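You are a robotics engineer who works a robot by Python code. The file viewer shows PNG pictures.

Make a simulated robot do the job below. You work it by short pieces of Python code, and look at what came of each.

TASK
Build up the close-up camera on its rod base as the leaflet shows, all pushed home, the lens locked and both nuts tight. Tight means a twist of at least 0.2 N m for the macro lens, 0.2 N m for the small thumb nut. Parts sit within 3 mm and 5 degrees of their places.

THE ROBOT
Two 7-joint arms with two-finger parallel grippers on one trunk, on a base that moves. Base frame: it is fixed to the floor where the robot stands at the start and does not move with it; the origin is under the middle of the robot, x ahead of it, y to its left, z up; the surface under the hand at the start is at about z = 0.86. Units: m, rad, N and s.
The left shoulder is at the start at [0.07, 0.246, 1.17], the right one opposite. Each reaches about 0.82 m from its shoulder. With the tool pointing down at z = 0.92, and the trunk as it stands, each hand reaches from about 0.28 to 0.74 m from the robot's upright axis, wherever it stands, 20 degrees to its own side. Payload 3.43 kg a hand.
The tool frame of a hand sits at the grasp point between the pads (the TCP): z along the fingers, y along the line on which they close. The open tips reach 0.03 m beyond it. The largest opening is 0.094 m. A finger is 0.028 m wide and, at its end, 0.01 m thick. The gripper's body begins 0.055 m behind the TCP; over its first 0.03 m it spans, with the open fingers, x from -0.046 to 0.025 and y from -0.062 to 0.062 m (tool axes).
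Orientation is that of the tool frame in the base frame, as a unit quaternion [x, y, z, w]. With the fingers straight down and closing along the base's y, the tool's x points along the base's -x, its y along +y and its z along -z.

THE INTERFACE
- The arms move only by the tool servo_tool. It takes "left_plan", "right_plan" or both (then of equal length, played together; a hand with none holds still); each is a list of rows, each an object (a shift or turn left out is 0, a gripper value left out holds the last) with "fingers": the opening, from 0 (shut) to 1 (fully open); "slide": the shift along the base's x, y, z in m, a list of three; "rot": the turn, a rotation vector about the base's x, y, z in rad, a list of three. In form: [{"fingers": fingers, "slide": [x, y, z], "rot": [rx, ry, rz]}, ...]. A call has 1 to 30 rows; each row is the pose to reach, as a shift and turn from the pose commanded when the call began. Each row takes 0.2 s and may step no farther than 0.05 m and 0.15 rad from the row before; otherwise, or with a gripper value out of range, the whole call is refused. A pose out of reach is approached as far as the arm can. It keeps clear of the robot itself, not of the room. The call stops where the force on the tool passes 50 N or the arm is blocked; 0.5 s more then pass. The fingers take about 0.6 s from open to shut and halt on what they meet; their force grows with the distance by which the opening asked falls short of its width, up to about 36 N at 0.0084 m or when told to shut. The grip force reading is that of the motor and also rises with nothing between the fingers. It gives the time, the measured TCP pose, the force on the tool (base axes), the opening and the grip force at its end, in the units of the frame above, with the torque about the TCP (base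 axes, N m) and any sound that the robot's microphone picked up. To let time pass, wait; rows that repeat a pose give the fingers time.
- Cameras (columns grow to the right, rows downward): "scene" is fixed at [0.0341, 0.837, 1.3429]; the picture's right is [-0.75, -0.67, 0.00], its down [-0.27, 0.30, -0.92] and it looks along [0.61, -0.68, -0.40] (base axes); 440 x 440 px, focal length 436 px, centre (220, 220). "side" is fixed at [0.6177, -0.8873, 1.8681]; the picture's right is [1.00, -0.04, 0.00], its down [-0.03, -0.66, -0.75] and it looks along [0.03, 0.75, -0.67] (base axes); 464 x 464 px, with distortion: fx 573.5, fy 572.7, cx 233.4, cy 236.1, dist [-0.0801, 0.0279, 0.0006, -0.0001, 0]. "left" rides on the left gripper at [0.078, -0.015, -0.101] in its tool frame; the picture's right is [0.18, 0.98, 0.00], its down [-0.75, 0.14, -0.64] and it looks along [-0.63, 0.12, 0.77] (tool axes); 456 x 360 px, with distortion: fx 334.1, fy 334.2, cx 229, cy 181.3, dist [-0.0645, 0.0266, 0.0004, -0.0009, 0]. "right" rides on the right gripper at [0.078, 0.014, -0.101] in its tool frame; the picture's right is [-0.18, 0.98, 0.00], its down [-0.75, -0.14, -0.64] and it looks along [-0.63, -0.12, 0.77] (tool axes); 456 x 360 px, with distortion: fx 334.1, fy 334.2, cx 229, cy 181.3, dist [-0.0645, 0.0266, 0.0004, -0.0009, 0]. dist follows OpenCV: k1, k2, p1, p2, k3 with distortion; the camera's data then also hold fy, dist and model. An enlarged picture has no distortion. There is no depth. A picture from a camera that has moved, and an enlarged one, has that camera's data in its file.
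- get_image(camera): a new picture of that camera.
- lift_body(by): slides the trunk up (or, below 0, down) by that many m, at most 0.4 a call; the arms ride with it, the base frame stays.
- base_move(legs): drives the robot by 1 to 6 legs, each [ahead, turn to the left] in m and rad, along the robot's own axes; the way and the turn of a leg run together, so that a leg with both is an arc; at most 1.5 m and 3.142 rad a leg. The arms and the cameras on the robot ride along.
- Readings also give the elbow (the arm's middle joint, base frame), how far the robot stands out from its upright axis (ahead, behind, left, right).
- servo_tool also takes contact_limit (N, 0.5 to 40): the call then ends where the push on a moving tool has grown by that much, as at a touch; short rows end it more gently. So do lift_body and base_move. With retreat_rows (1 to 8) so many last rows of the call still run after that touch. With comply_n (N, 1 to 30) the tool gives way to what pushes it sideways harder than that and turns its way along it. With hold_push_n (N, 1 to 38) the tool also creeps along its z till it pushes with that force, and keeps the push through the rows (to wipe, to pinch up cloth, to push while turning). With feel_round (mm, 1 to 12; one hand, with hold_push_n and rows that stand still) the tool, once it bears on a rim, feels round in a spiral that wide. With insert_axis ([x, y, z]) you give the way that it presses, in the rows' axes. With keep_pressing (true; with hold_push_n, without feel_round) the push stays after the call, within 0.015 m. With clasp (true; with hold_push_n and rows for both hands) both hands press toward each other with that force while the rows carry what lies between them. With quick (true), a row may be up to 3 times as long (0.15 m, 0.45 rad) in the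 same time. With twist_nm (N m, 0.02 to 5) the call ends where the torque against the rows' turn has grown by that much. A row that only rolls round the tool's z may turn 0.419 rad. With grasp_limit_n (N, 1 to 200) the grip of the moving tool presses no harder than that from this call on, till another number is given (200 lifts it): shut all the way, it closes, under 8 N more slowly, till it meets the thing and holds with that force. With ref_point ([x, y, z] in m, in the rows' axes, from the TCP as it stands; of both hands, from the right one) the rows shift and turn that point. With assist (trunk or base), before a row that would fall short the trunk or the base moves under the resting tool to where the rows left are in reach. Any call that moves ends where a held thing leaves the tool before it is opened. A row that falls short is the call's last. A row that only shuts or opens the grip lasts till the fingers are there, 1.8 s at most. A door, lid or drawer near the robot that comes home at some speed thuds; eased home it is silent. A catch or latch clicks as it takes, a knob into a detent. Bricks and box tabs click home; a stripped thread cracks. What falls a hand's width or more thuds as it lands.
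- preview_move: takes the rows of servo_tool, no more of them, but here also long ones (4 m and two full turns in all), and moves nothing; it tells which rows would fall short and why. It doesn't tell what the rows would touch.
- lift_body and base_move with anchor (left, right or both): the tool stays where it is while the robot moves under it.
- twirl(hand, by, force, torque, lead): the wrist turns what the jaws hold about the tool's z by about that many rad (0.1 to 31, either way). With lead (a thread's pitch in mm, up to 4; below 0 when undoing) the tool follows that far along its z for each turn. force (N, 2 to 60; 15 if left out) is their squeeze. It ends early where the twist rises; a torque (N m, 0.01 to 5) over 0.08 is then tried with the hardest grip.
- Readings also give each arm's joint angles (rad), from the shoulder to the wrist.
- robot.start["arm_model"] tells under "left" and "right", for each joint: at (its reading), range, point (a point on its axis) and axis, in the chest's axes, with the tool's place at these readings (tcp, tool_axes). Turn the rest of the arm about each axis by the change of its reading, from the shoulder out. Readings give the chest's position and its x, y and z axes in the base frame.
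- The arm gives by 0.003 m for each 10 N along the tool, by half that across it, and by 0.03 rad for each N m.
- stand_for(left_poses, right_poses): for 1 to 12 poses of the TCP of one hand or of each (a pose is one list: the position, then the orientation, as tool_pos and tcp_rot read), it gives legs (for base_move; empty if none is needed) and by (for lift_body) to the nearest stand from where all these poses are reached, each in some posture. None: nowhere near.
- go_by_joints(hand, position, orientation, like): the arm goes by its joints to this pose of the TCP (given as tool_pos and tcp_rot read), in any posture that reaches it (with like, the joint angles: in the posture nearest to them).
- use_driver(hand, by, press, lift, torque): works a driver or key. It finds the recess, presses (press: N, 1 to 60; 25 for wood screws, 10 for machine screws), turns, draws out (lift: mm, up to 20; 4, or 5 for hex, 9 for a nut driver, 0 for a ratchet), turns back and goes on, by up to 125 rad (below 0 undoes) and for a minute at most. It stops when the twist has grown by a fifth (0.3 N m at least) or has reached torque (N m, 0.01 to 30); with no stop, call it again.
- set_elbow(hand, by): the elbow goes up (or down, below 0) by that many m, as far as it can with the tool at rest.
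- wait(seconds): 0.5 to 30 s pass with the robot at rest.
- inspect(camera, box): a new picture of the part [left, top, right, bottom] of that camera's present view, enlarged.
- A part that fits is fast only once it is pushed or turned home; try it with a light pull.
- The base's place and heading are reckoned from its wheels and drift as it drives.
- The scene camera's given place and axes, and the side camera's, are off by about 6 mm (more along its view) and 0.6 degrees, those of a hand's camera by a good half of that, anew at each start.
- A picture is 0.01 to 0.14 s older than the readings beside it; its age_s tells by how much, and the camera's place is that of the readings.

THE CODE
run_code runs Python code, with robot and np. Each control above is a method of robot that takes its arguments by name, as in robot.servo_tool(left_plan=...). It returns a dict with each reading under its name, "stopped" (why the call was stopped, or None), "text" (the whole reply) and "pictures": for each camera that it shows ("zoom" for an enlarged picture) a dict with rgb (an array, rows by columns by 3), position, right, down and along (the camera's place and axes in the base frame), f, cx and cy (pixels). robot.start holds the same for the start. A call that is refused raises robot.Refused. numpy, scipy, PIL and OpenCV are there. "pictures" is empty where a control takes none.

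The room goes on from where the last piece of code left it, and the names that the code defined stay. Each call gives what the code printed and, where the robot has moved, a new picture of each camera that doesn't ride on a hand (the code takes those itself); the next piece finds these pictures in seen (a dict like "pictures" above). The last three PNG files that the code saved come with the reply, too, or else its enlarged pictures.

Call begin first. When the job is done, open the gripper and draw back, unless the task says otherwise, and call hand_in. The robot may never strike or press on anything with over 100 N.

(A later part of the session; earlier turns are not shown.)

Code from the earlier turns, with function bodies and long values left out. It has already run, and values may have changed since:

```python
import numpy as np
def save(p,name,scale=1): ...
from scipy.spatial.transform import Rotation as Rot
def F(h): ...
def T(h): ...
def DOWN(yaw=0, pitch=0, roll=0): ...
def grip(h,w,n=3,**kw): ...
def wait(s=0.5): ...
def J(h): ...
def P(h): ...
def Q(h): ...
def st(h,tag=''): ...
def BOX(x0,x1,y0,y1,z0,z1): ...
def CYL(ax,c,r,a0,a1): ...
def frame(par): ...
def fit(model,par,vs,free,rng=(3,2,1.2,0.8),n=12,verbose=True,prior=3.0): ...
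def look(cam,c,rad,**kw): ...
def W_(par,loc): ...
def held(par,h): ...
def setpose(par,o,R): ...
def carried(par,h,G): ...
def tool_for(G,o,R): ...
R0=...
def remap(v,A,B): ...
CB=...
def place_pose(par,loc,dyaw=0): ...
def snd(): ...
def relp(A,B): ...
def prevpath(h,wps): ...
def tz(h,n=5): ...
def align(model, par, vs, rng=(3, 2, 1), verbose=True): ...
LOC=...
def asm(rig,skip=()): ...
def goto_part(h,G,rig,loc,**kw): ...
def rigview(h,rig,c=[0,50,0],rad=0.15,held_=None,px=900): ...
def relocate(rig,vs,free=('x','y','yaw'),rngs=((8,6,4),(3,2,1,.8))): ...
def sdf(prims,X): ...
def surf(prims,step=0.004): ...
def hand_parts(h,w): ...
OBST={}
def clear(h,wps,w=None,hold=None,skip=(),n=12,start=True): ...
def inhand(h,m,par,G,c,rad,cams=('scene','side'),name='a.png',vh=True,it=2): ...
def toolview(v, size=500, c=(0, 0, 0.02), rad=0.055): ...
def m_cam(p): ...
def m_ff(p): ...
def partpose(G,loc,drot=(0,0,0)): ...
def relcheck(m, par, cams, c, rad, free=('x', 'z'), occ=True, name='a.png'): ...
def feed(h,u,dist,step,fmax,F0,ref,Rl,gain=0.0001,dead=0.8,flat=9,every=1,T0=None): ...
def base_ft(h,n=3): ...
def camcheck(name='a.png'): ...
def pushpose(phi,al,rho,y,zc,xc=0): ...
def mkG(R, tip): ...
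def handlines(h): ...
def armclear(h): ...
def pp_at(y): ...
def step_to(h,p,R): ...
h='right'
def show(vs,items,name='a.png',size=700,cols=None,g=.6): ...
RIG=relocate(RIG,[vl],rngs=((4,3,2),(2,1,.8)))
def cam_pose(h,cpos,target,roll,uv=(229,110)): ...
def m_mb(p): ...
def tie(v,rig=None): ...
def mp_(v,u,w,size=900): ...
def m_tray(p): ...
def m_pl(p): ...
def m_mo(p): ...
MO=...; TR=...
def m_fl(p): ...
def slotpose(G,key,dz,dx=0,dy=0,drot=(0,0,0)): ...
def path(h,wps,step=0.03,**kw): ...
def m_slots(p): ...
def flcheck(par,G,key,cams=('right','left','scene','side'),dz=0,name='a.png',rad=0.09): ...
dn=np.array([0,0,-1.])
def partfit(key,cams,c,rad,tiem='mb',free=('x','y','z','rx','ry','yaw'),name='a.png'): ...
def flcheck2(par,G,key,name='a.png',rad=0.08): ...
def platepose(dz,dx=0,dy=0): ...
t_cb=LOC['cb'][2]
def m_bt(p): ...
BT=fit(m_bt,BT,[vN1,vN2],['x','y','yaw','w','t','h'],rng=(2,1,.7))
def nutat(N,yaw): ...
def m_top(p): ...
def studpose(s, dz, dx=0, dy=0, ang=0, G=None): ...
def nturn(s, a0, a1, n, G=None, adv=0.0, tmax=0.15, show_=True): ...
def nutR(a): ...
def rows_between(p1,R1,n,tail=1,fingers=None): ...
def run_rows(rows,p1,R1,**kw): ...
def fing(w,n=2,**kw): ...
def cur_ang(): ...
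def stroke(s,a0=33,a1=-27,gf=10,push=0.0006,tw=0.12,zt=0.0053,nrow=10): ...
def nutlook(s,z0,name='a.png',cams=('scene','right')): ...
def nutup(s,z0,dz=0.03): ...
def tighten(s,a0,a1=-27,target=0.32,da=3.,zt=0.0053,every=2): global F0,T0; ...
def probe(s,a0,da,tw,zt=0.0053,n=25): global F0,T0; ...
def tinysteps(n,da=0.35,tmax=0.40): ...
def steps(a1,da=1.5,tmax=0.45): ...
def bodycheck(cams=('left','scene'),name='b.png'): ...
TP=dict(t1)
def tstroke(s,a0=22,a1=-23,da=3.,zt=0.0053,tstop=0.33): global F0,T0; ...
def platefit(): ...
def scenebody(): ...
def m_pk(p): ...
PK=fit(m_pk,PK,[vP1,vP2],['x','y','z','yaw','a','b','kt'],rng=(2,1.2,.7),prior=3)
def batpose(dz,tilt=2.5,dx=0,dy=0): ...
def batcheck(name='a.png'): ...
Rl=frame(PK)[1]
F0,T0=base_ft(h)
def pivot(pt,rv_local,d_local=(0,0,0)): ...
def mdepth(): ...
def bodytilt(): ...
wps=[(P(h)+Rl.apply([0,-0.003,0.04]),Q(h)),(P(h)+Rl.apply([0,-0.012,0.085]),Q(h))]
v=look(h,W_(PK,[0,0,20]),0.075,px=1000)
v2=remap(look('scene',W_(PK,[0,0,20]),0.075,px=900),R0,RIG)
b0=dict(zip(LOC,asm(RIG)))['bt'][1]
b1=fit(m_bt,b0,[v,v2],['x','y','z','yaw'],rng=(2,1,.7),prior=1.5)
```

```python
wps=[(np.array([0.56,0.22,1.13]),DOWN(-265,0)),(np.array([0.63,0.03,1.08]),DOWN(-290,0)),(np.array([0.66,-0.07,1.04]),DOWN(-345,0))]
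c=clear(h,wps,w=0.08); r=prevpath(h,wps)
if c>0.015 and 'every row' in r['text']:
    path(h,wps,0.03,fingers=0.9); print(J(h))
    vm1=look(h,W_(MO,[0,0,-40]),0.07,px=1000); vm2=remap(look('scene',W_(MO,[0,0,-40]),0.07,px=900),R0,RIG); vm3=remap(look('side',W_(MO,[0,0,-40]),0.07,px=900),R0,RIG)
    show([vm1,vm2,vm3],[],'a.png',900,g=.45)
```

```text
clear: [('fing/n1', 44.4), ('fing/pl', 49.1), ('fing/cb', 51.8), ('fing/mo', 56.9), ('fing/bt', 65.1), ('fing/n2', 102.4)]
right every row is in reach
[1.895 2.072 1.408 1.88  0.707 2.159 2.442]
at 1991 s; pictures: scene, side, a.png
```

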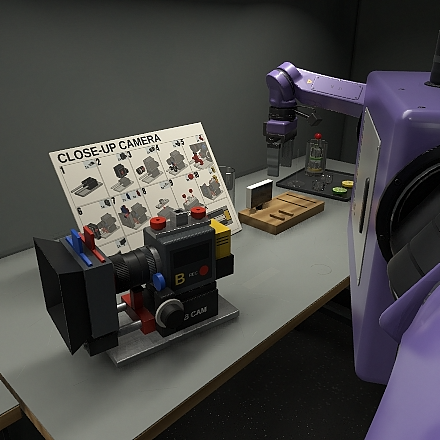

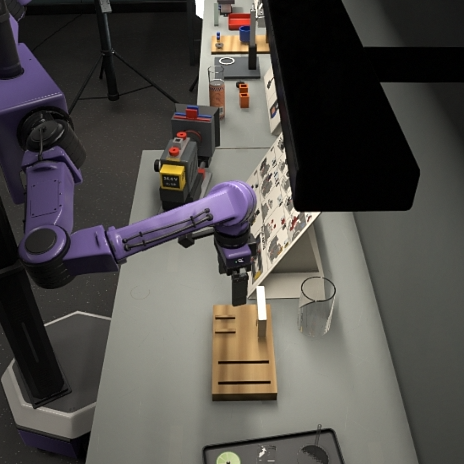

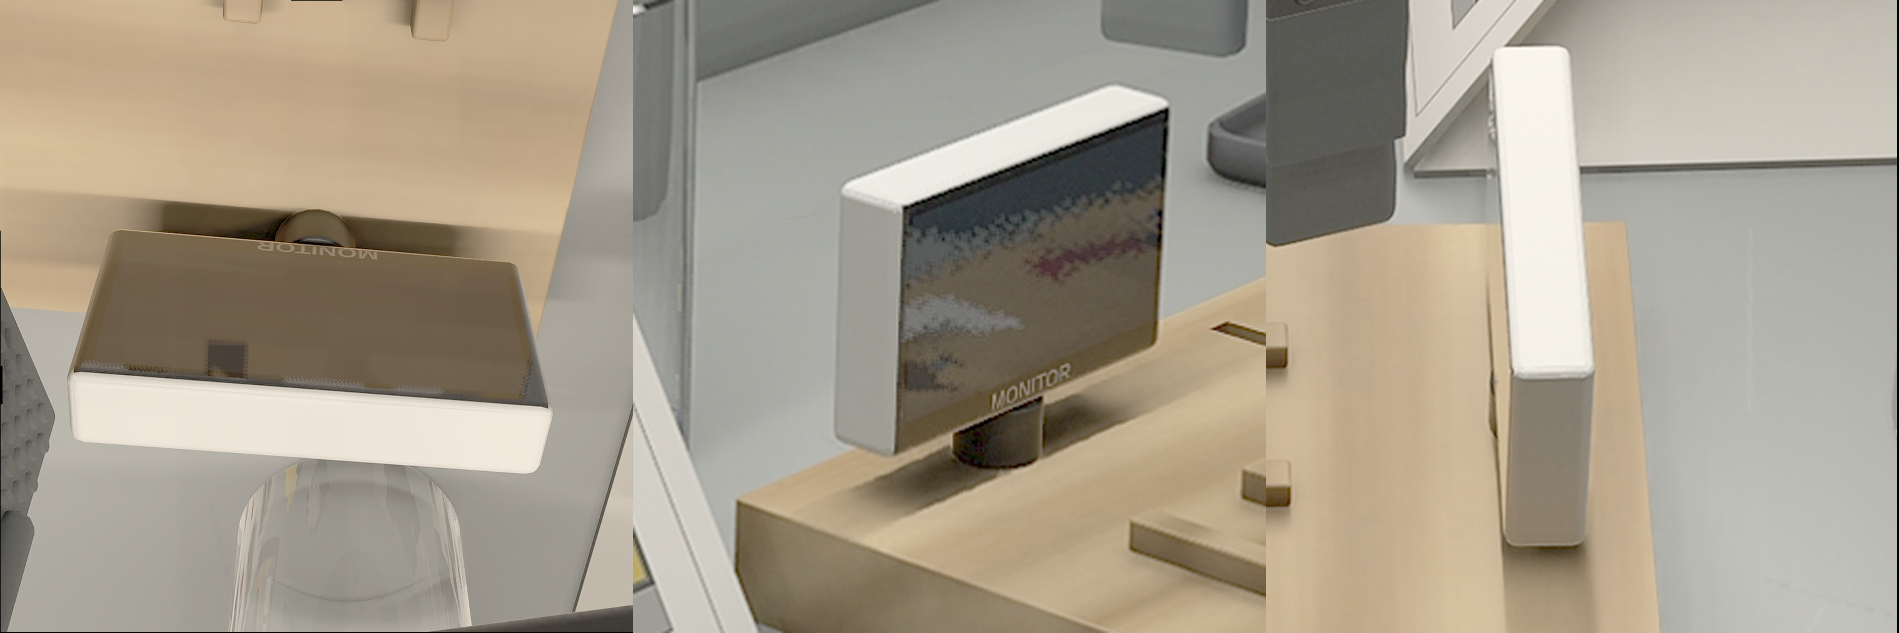

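```python
def m_mo(p):
    h0=-p['h']; pr=[BOX(-p['t'],p['t'],-p['l'],p['l'],h0,0),CYL(2,[0,0,0],p['nr'],h0-p['nh'],h0)]
    if p.get('ph',0)>0: pr.append(BOX(-p['pq'],p['pq'],-p['pq'],p['pq'],h0-p['nh']-p['ph'],h0-p['nh']))
    return pr
MO.update(nr=9.8,nh=14.5,rx=0.,ry=0.,pq=6.2,ph=0.); OBST['mo']=(m_mo,MO)
path(h,[(np.array([0.68,-0.09,1.06]),DOWN(-265,0)),(np.array([0.72,-0.085,1.06]),DOWN(-185,0))],0.03); vm4=look(h,W_(MO,[0,0,-30]),0.07,px=1000)
path(h,[(np.array([0.715,-0.07,1.05]),DOWN(-90,0))],0.03,fingers=0.45); vm5=look(h,W_(MO,[0,0,-30]),0.07,px=1000)
VM=[vm1,vm4,vm5]
for v in VM+[vm2,vm3]: v['occ']=[(m_tray,TR)]
m1=fit(m_mo,MO,VM,['x','y','z','yaw','rx','ry','t','l','h','nr'],rng=(3,2,1,.7),prior=3)
VA=align(m_mo,m1,[vm2,vm3],rng=(4,3,2,1))
m1=fit(m_mo,m1,VM+VA,['x','y','z','yaw','rx','ry','t','l','h','nr','nh'],rng=(2,1,.7),prior=3)
show([vm1,vm4,vm5,VA[0]],[(m_mo,m1)],'a.png',900,g=.55)
```

```text
{'x': 721.14, 'y': -69.66, 'z': 959.01, 'yaw': -0.93, 'rx': 0.24, 'ry': 0.1, 't': 8.73, 'l': 46.88, 'h': 56.47, 'nr': 10.0} [(112, 0.12), (99, 0.14), (80, 0.14)]
view off [-0.04  0.11 -0.47]; view off [-1.21  0.28  2.71]; 
{'x': 721.14, 'y': -69.72, 'z': 959.16, 'yaw': -0.97, 'rx': 0.21, 'ry': 0.11, 't': 8.69, 'l': 46.8, 'h': 56.8, 'nr': 9.52, 'nh': 15.75} [(104, 0.14), (98, 0.13), (81, 0.16), (154, 0.18), (132, 0.15)]
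at 2004 s; pictures: scene, side, a.png
```

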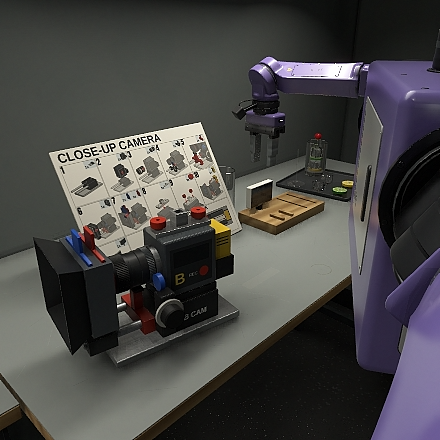

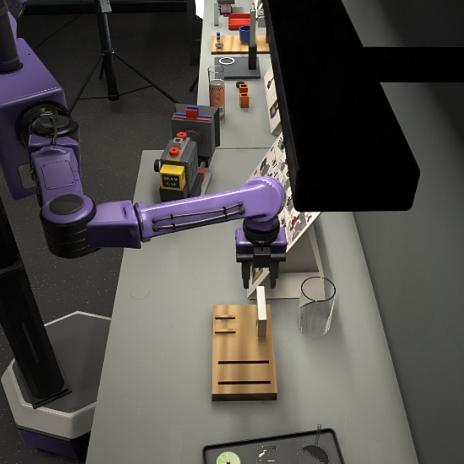

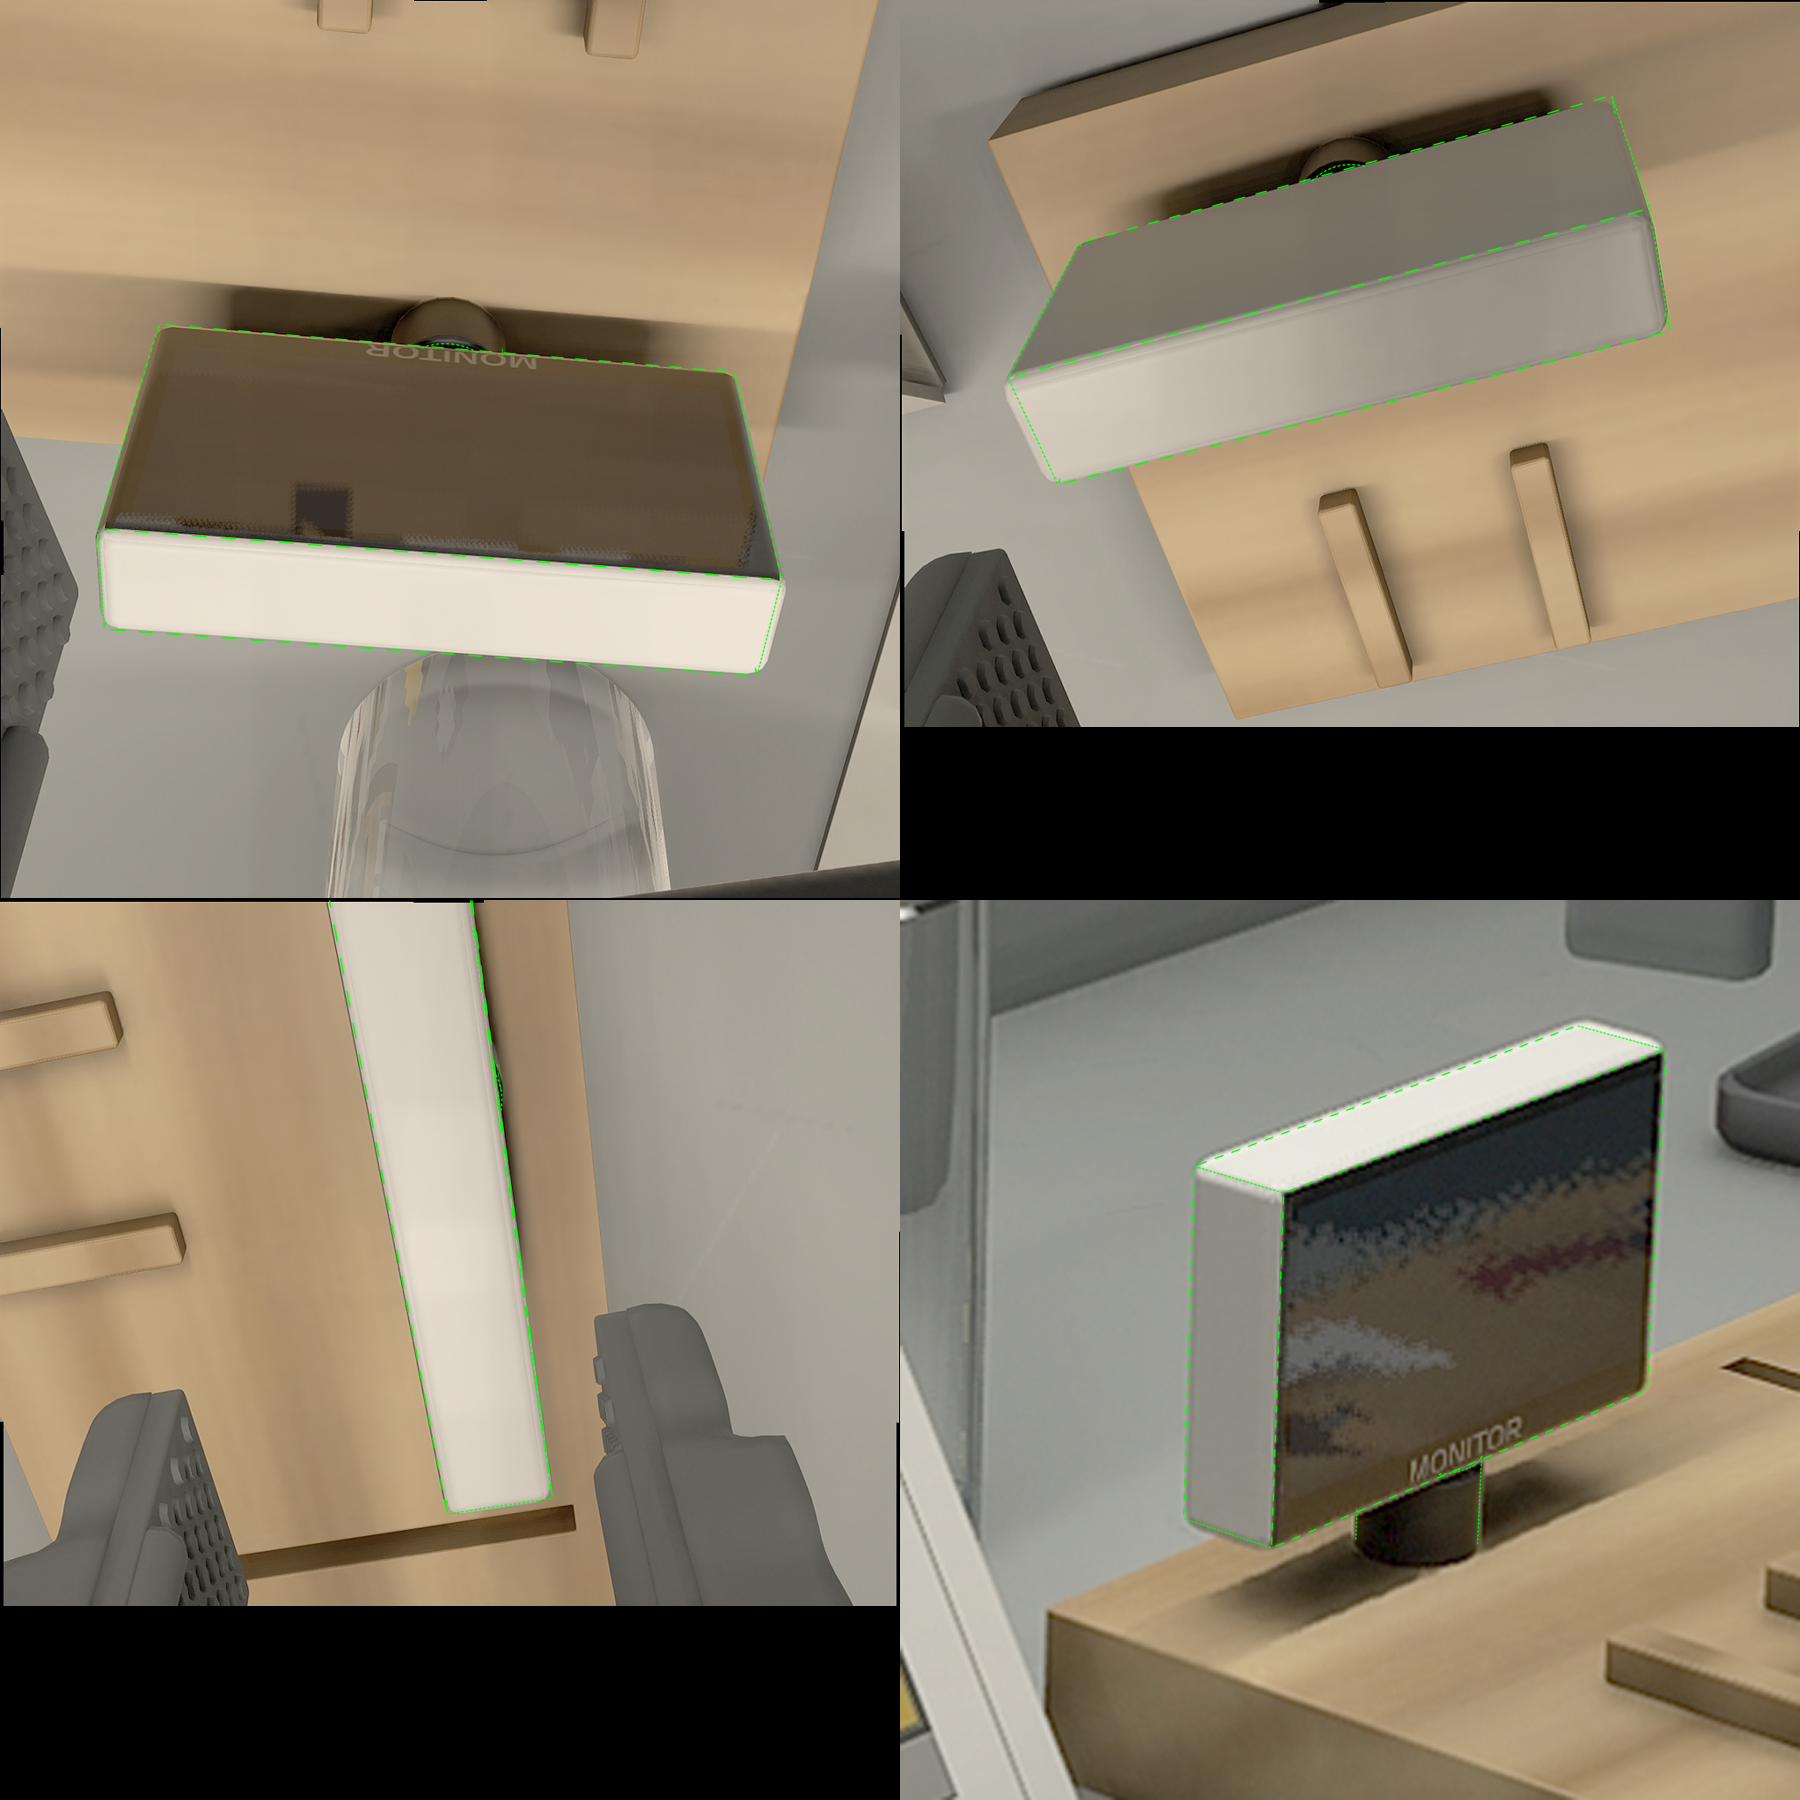

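```python
MO=dict(m1,rx=0.,ry=0.,nh=14.6); OBST['mo']=(m_mo,MO)
GMo=mkG(DOWN(-90,0),[0,0,-20]); pg,Rg=tool_for(GMo,*frame(MO))
path(h,[(pg+[0,0,0.032],Rg)],0.015,fingers=0.33); v=look(h,W_(MO,[0,10,-10]),0.06,px=900); v['occ']=[]
m2=fit(m_mo,MO,[v],['x','yaw'],rng=(2,1,.7),prior=1); print(relp(MO,m2)); MO.update(x=m2['x'],yaw=(m2['yaw']+MO['yaw'])/2); pg,Rg=tool_for(GMo,*frame(MO))
path(h,[(pg,Rg)],0.006,contact_limit=3); F0,T0=base_ft(h,2)
grip(h,0.022,3); grip(h,0.0,5,grasp_limit_n=27); wait(); print(F(h)-F0,T(h)-T0)
res=feed(h,np.array([0,0,1.]),0.030,0.003,5,F0,pg,frame(MO)[1],flat=4,T0=T0,every=2)
if res=='done':
    del OBST['mo']; path(h,[(P(h)+[0,0,0.04],Q(h))],0.015); st(h)
    pf=carried(MO,h,GMo)
    v2=remap(look('scene',W_(pf,[0,0,-50]),0.07,px=900),R0,RIG); v3=remap(look('side',W_(pf,[0,0,-50]),0.07,px=900),R0,RIG); v=look(h,W_(pf,[0,10,-40]),0.08,px=900)
    show([v2,v3,v],[(m_mo,pf)],'a.png',900,g=.45)
```

```text
{'x': 721.46, 'yaw': -1.15} [(102, 0.09)]
(array([0.32, 0.01, 0.  ]), array([ 0.  ,  0.  , -0.18]))
grip right p [ 0.7215 -0.0695  0.9692] z [-0.  0. -1.] y [ 1.    -0.019 -0.   ] F [0.26 0.21 0.  ] T [-0.02  0.01  0.02] op 0.0219 g 0.1 elb [ 0.4  -0.13  1.23] stop None
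grip right p [ 0.7215 -0.0695  0.9692] z [-0.  0. -1.] y [ 1.    -0.019 -0.   ] F [-0.16  0.32 -0.01] T [ 0.    0.   -0.01] op 0.0174 g 25.0 elb [ 0.4  -0.13  1.23] stop None
[ 0.085  0.43  -0.19 ] [ 0.01   0.055 -0.01 ]
cmd [0.  0.2 3. ] meas [0.3 0.2 2.2] F [-0.3  0.2 -1.3] T [ 0.01  0.02 -0.03] 
cmd [0.  0.2 9. ] meas [0.9 0.1 7.9] F [-0.5  0.5 -1.6] T [0.01 0.03 0.01] 
cmd [ 0.   0.2 15. ] meas [ 0.2  0.2 14.4] F [-0.3  0.4 -1.6] T [-0.02  0.06 -0.02] 
cmd [ 0.   0.2 21. ] meas [ 1.5 -0.5 19.6] F [-0.2  0.1 -1.6] T [-0.    0.02 -0.01] 
cmd [ 0.   0.2 27. ] meas [-0.1 -0.5 26.5] F [-0.1  0.4 -1.2] T [ 0.01  0.03 -0.01] 
cmd [ 0.   0.2 30. ] meas [ 0.7 -0.2 30.3] F [-0.1  0.1 -0.8] T [-0.01 -0.03 -0.02] 
 right p [ 0.7217 -0.0697  1.0392] z [-0.001  0.001 -1.   ] y [ 1.    -0.02  -0.001] F [-0.37 -0.21 -1.43] T [ 0.02 -0.01  0.01] op 0.0174 g 24.3 elb [ 0.39 -0.13  1.24] stop None
at 2022 s; pictures: scene, side, a.png
```

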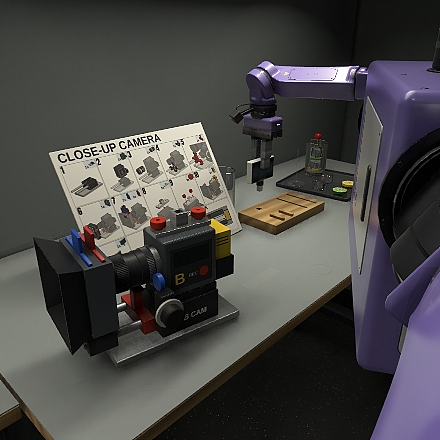

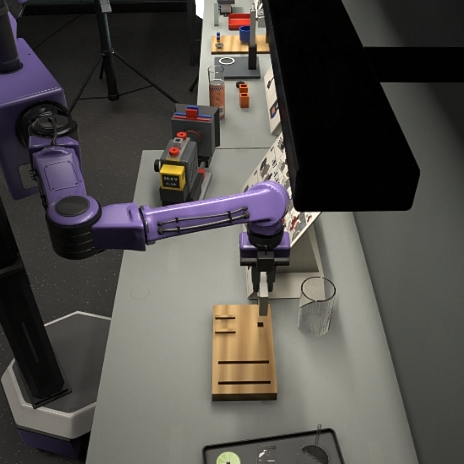

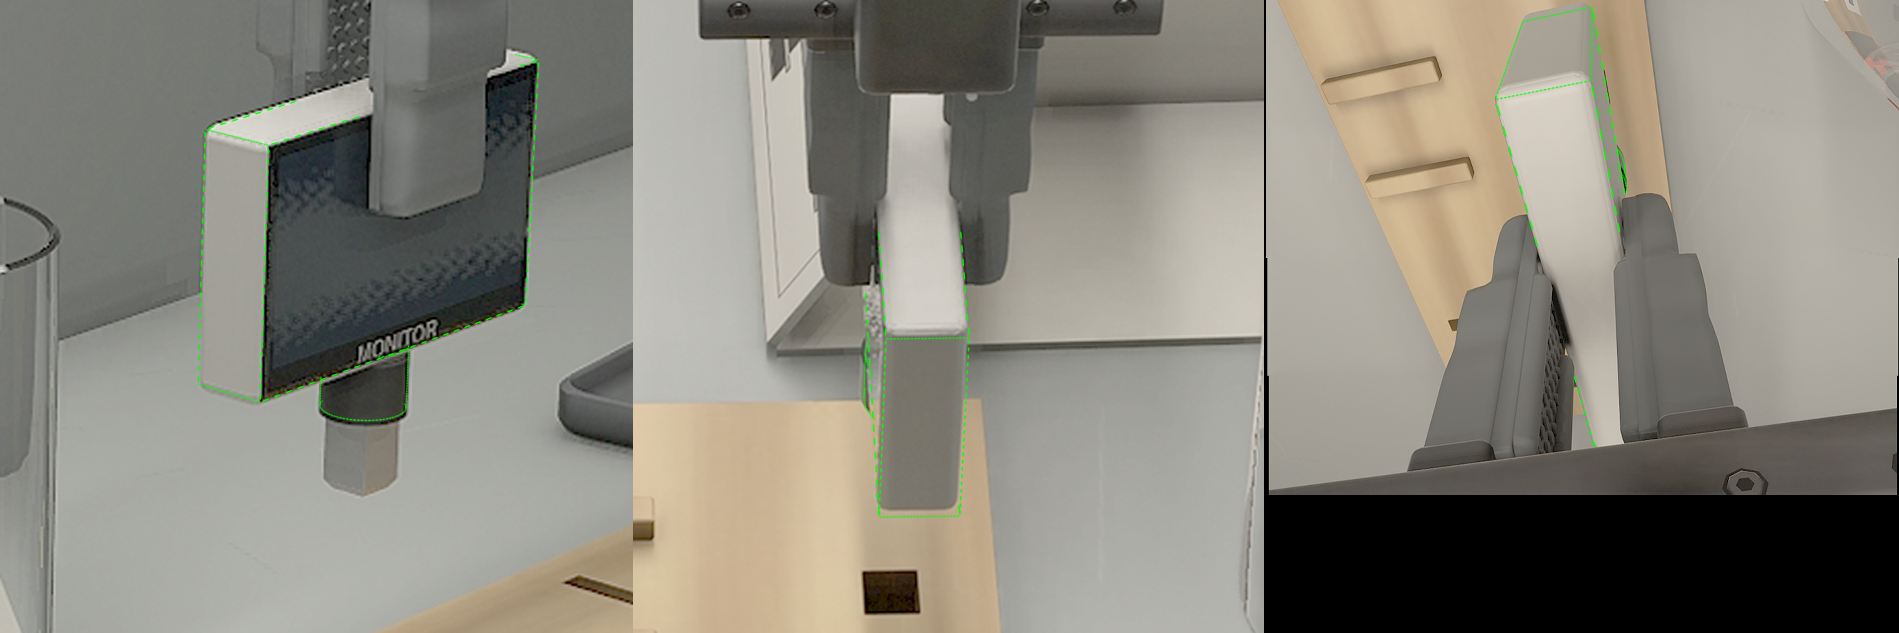

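```python
pf.update(ph=16.,pq=6.1,nh=15.3); p=pf
for w in(v,v2,v3): w['occ']=[]
for k in range(2):
    VA=align(m_mo,p,[v2,v3],rng=(3,2,1))
    p=fit(m_mo,p,VA+[v],['x','y','z','yaw','rx','ry','ph','pq','nh'],rng=(2,1.5,1,.7),prior=1.5)
print(relp(pf,p)); MO.update(ph=p['ph'],pq=p['pq'],nh=p['nh']); Gn=held(p,h); GMh=(Gn[0],GMo[1]*Rot.from_rotvec((GMo[1].inv()*Gn[1]).as_rotvec()*0.5))
LM=MO['h']+MO['nh']+MO['ph']
TP.update(x=533.3,y=397.9)
def monpose(dz,dx=0,dy=0): return tool_for(GMh,*place_pose(TP,[dx,dy,TP['h']+dz+LM]))   # dz: peg's end over the socket's top
pm,Rm=monpose(8,dx=-0)
wps=[(np.array([0.68,-0.05,1.11]),Q(h)),(np.array([0.63,0.15,1.15]),Rm),(np.array([0.59,0.27,1.195]),Rm),(monpose(22,dx=-25)[0],Rm),(monpose(12,dx=-25)[0],Rm)]
c=clear(h,wps,hold=(m_mo,MO,GMh),n=25); r=prevpath(h,wps+[monpose(-20)])
show([VA[0],v],[(m_mo,p)],'a.png',800,g=.45)
```

```text
view off [ 0.19 -0.3  -0.56]; view off [-0.46  1.63 -0.  ]; 
{'x': 721.68, 'y': -69.73, 'z': 1029.24, 'yaw': -0.95, 'rx': 0.23, 'ry': 0.08, 'ph': 16.69, 'pq': 5.85, 'nh': 15.6} [(187, 0.08), (89, 0.15), (66, 0.07)]
view off [ 0.2  -0.41 -0.47]; view off [-0.58  1.53 -0.01]; 
{'x': 721.68, 'y': -69.69, 'z': 1029.18, 'yaw': -0.93, 'rx': 0.25, 'ry': 0.03, 'ph': 16.76, 'pq': 5.85, 'nh': 15.65} [(187, 0.09), (89, 0.15), (67, 0.07)]
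(array([0.02, 0.02, 0.03]), array([ 0.21, -0.01,  0.21]))
clear: [('held/pl', 15.0), ('held/n1', 28.3), ('held/n2', 30.5), ('held/cb', 34.3), ('held/tr', 52.0), ('held/bt', 66.9)]
right every row is in reach
at 2022 s; pictures: scene, side, a.png
```

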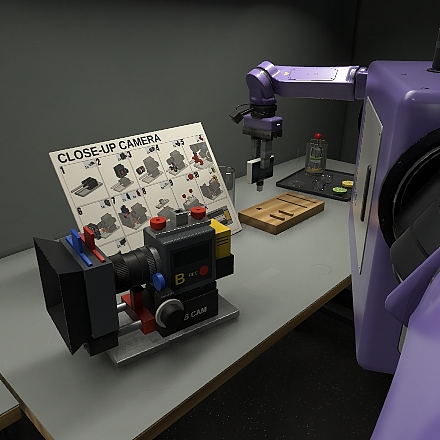

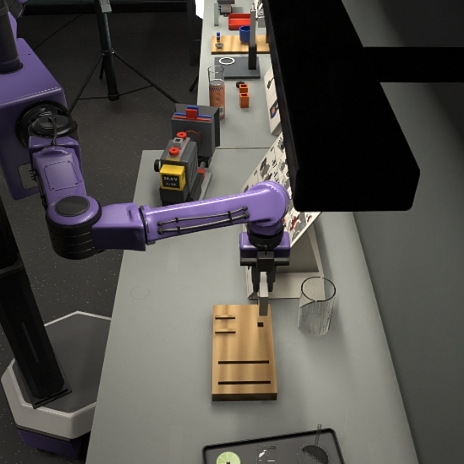

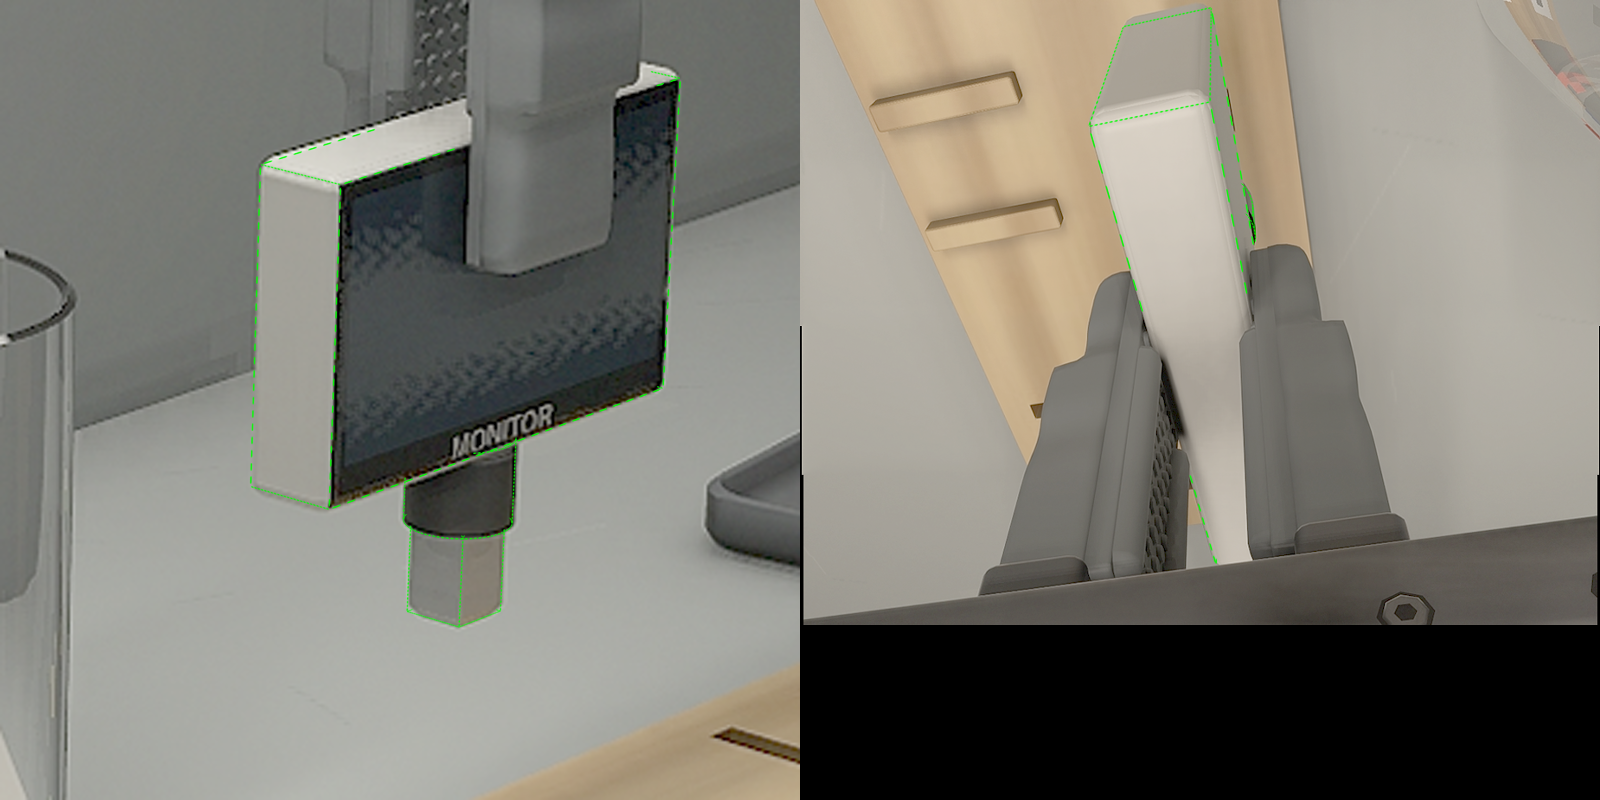

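```python
ok=path(h,wps[:4],0.025) and path(h,wps[4:],0.006,contact_limit=3); st(h); print(J(h))
pf=carried(MO,h,GMh); v=look(h,W_(TP,[0,5,30]),0.06,px=1000); v['occ']=[(m_mo,pf)]+asm(RIG,skip=('pl','cb'))
t1=fit(m_pl,TP,[v],['x','y','yaw'],rng=(2,1,.7),prior=2); print(relp(TP,t1))
show([v],[(m_pl,t1),(m_mo,pf)],'a.png',1000,g=.55)
```

```text
right p [0.5089 0.4037 1.185 ] z [ 0.002 -0.    -1.   ] y [ 0.971 -0.241  0.002] F [ 0.23 -0.05 -1.24] T [ 0.04 -0.02 -0.01] op 0.0174 g 24.1 elb [0.59 0.1  1.25] stop None
[ 1.616  0.745  1.976  2.107  0.852  2.489 -0.38 ]
{'x': 533.31, 'y': 398.62, 'yaw': -13.25} [(191, 0.06)]
(array([-0.16,  0.7 ,  0.  ]), array([0.  , 0.  , 0.48]))
at 2032 s; pictures: scene, side, a.png
```

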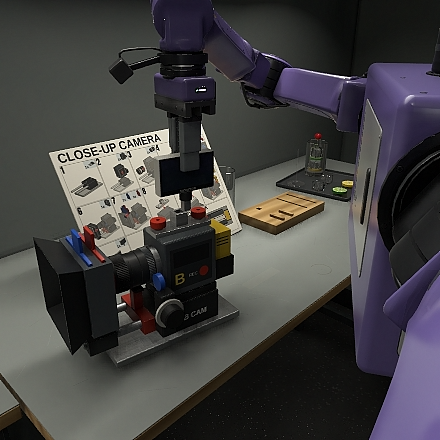

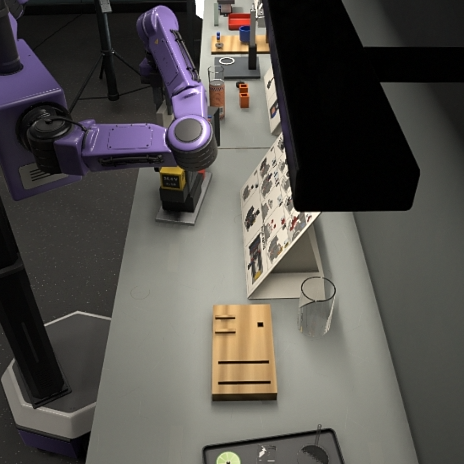

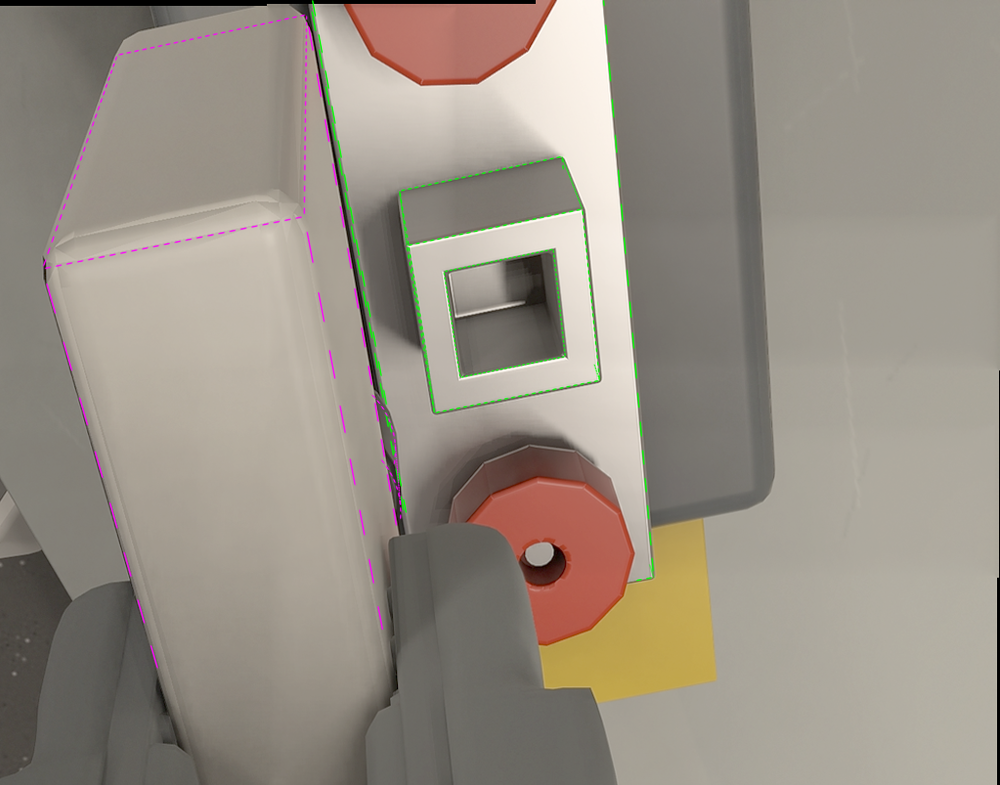

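```python
TP.update(x=t1['x'],y=t1['y']-0.3,yaw=t1['yaw']-0.15); Rl=frame(TP)[1]
path(h,[monpose(12),monpose(4)],0.005,contact_limit=3)
def moncheck(name='a.png'):
    pf=carried(MO,h,GMh); v=remap(look('scene',W_(TP,[0,0,45]),0.05,px=1000),R0,RIG); v['occ']=[(m_mo,pf)]+asm(RIG,skip=('pl','cb'))
    t2=fit(m_pl,TP,[v],['x','y','z'],rng=(2,1,.7),prior=1,verbose=False); v['position']=v['position']-(frame(t2)[0]-frame(TP)[0]); v['occ']=[(m_pl,TP)]
    p=fit(m_mo,pf,[v],['x','y','z'],rng=(2,1,.7),prior=1,verbose=False); print('peg end vs socket',(Rl.inv().apply(W_(p,[0,0,-LM])-W_(TP,[0,0,TP['h']]))*1e3).round(2),'pred',(Rl.inv().apply(W_(pf,[0,0,-LM])-W_(TP,[0,0,TP['h']]))*1e3).round(2))
    v['occ']=[]; show([v],[(m_pl,TP),(m_mo,pf)],name,1000,g=.5); return p
p=moncheck()
```

```text
peg end vs socket [-0.32  0.31  3.43] pred [0.01 0.01 3.77]
at 2035 s; pictures: scene, side, a.png
```

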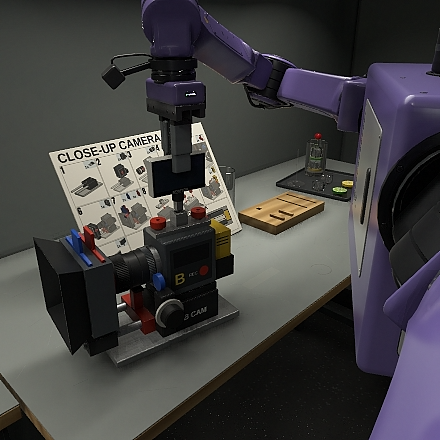

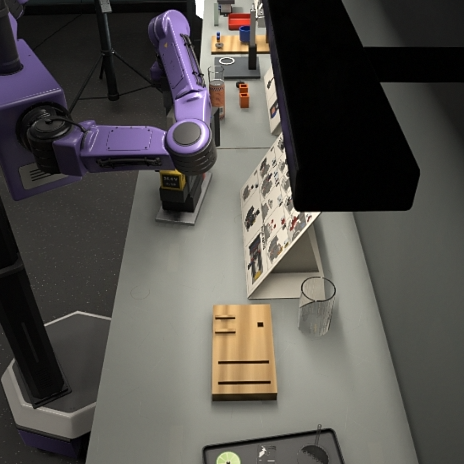

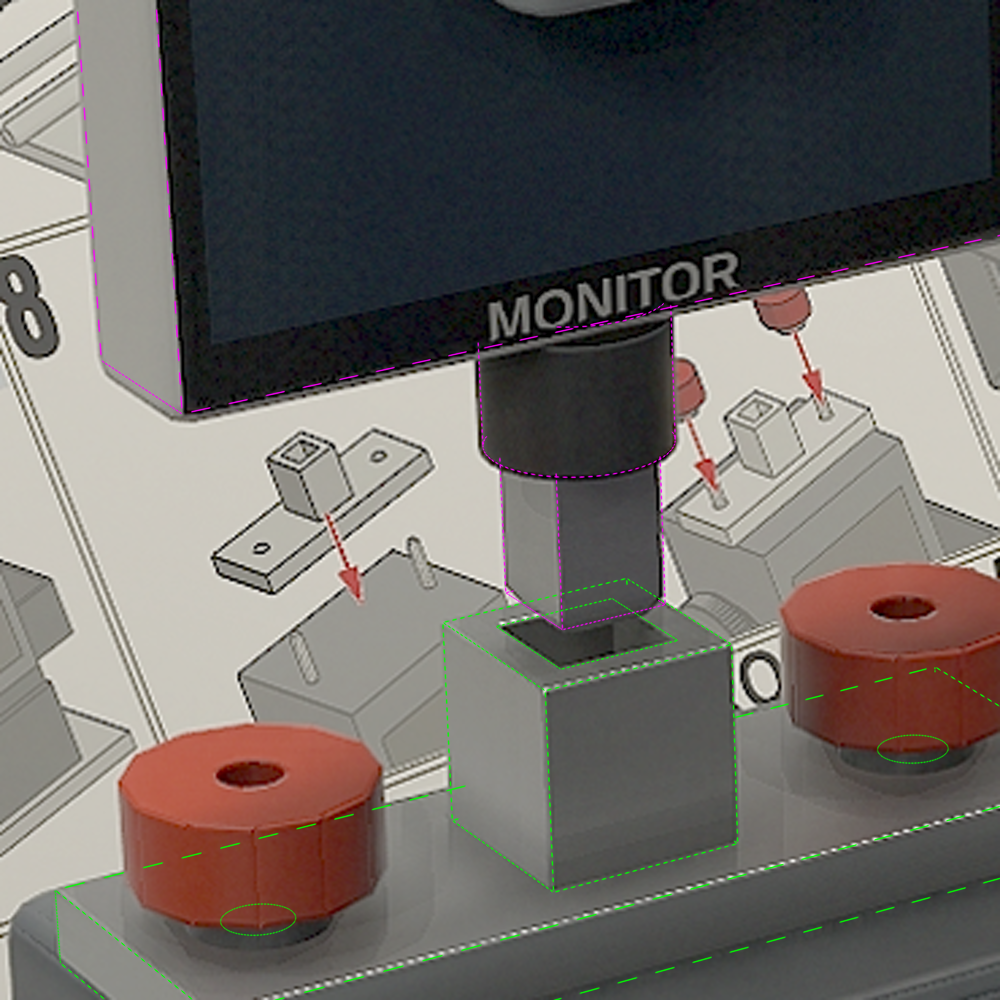

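```python
ref=monpose(0)[0]; F0,T0=base_ft(h)
r=feed(h,dn,0.026,0.001,7,F0,ref,Rl,T0=T0,flat=3.5,every=1,dead=0.6)
v=look('scene',W_(TP,[0,0,35]),0.05,px=1000); save((255*(v['rgb']/255.)**.5).astype('uint8'),'a.png',2)
```

```text
cmd [0.  0.1 2.8] meas [-0.1  0.2  2.4] F [ 0.2  0.3 -0.5] T [-0.    0.02  0.01] 
cmd [0.  0.1 1.8] meas [-0.4  0.1  1.9] F [-0.1 -0.  -0.2] T [ 0.01 -0.01 -0.05] 
cmd [0.  0.1 0.8] meas [-0.4  0.5  1.2] F [-0.2  0.2  0. ] T [-0.02  0.01  0.  ] 
cmd [ 0.   0.1 -0.2] meas [-0.5  0.2 -0.4] F [0.2 0.2 0.2] T [ 0.05 -0.01  0.  ] 
cmd [ 0.   0.1 -1.2] meas [-0.2 -0.8 -1.6] F [0.4 0.1 1.4] T [ 0.01 -0.06 -0.02] 
cmd [ 0.   0.1 -2.2] meas [ 0.7 -0.9 -3.1] F [0.9 0.2 0.4] T [ 0.03 -0.06  0.01] 
cmd [ 0.1  0.1 -3.2] meas [ 0.6  0.2 -2.9] F [ 1.5 -0.5  0.1] T [-0.07 -0.17  0.01] 
cmd [ 0.2  0.  -4.2] meas [ 0.2 -0.3 -4. ] F [1.  0.4 0.2] T [-0.01 -0.02  0.01] 
cmd [ 0.2  0.1 -5.2] meas [ 0.6  0.4 -5. ] F [ 1.1 -0.2  0.3] T [-0.03 -0.08  0.  ] 
cmd [ 0.3  0.  -6.2] meas [ 0.3 -0.  -5.4] F [ 0.7 -0.4  0.4] T [-0.04 -0.06  0.  ] 
cmd [ 0.3  0.  -7.2] meas [ 0.2 -0.9 -7.2] F [ 0.6  0.3 -0. ] T [-0.01 -0.08 -0.02] 
cmd [ 0.3  0.  -8.2] meas [ 0.5 -0.3 -7.2] F [ 1.7 -0.9  0.1] T [-0.02 -0.11 -0.01] 
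cmd [ 0.4 -0.  -9.2] meas [ 0.4 -1.7 -9.4] F [1.2 0.4 0.2] T [ 0.   -0.07 -0.02] 
cmd [  0.5  -0.  -10.2] meas [ 0.2 -0.9 -9.5] F [ 0.6 -0.2  0.4] T [ 0.03 -0.01  0.02] 
cmd [  0.5  -0.  -11.2] meas [  1.   -1.2 -11. ] F [ 0.4 -0.2  0.1] T [ 0.01 -0.08 -0.03] 
cmd [  0.5  -0.  -12.2] meas [  0.1  -0.5 -13. ] F [ 1.5 -0.4  0.4] T [ 0.03 -0.   -0.02] 
cmd [  0.6  -0.  -13.2] meas [  1.   -0.7 -13. ] F [ 0.3 -0.2 -0. ] T [-0.02 -0.02 -0.05] 
cmd [  0.6  -0.  -14.2] meas [  0.7  -0.9 -13.2] F [ 0.2 -0.3  0.2] T [-0.06  0.01 -0.01] 
cmd [  0.6  -0.  -15.2] meas [  0.7  -0.9 -13.7] F [ 0.1 -0.7  0.3] T [-0.03  0.01  0.02] 
cmd [  0.6  -0.  -16.2] meas [  0.1  -0.7 -15.6] F [ 0.2 -0.1  0. ] T [-0.03  0.02 -0.01] 
cmd [  0.6  -0.  -17.2] meas [  1.   -1.9 -17.2] F [ 1.  -0.5  0.3] T [ 0.05 -0.08 -0.03] ['heard: snap']
cmd [  0.6  -0.1 -18.2] meas [  0.9  -1.9 -17.2] F [ 1.8 -1.7  4. ] T [-0.01 -0.08  0.  ] 
cmd [  0.7  -0.2 -19.2] meas [  1.   -1.9 -17.2] F [ 1.2 -1.1  6.2] T [-0.03 -0.11 -0.02] 
cmd [  0.8  -0.3 -20.2] meas [  0.9  -1.9 -17.2] F [ 1.6 -0.3  8.5] T [-0.04 -0.08  0.01]
at 2054 s; pictures: scene, side, a.png
```

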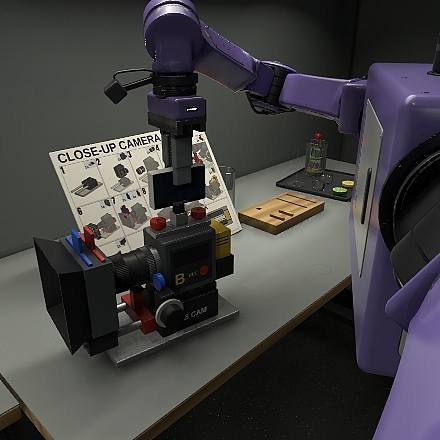

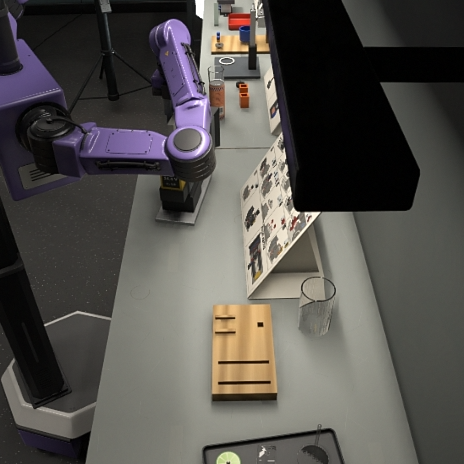

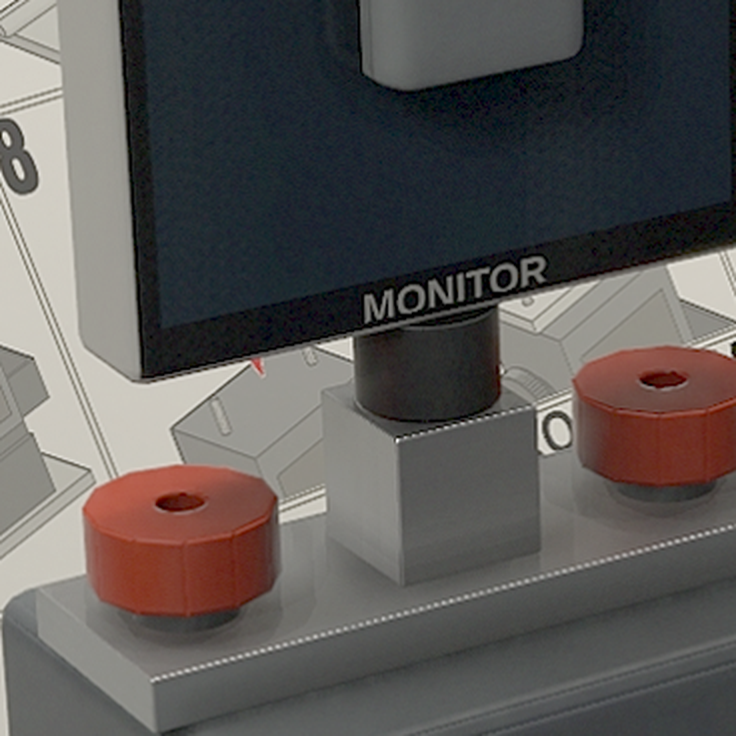

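```python
b0_=bodytilt()[0]
r=feed(h,dn,0.008,0.001,21,F0,ref,Rl,T0=T0,flat=5,every=1,dead=0.6)
print(b0_,bodytilt()[0])
```

```text
cmd [  0.8  -0.3 -21.2] meas [  0.9  -2.  -17.2] F [ 1.4  0.2 11. ] T [-0.08 -0.08 -0.01] 
cmd [  0.9  -0.2 -22.2] meas [  0.9  -1.9 -17.2] F [ 1.6 -0.1 13.2] T [-0.1  -0.05 -0.03] 
cmd [  1.   -0.3 -23.2] meas [  0.9  -2.  -17.2] F [ 2.3  0.1 15.6] T [-0.11 -0.01  0.02] 
cmd [  1.2  -0.2 -24.2] meas [  0.9  -2.  -17.2] F [ 2.5  0.5 18. ] T [-0.16 -0.01  0.01] 
cmd [  1.4  -0.2 -25.2] meas [  0.8  -2.  -17.2] F [ 2.6  0.3 20.6] T [-0.13 -0.01  0.01] 
cmd [  1.6  -0.2 -26.2] meas [  0.8  -2.  -17.2] F [ 2.3 -1.2 22.9] T [-0.18 -0.04 -0.03] 
(array([-0.31,  1.25, 20.14]), array([0.18, 0.  , 0.  ])) (array([-0.3 ,  1.25, 20.13]), array([0.18, 0.  , 0.  ]))
at 2058 s; pictures: scene, side, 5893_zoom.png, 5894_zoom.png, 5895_zoom.png
```

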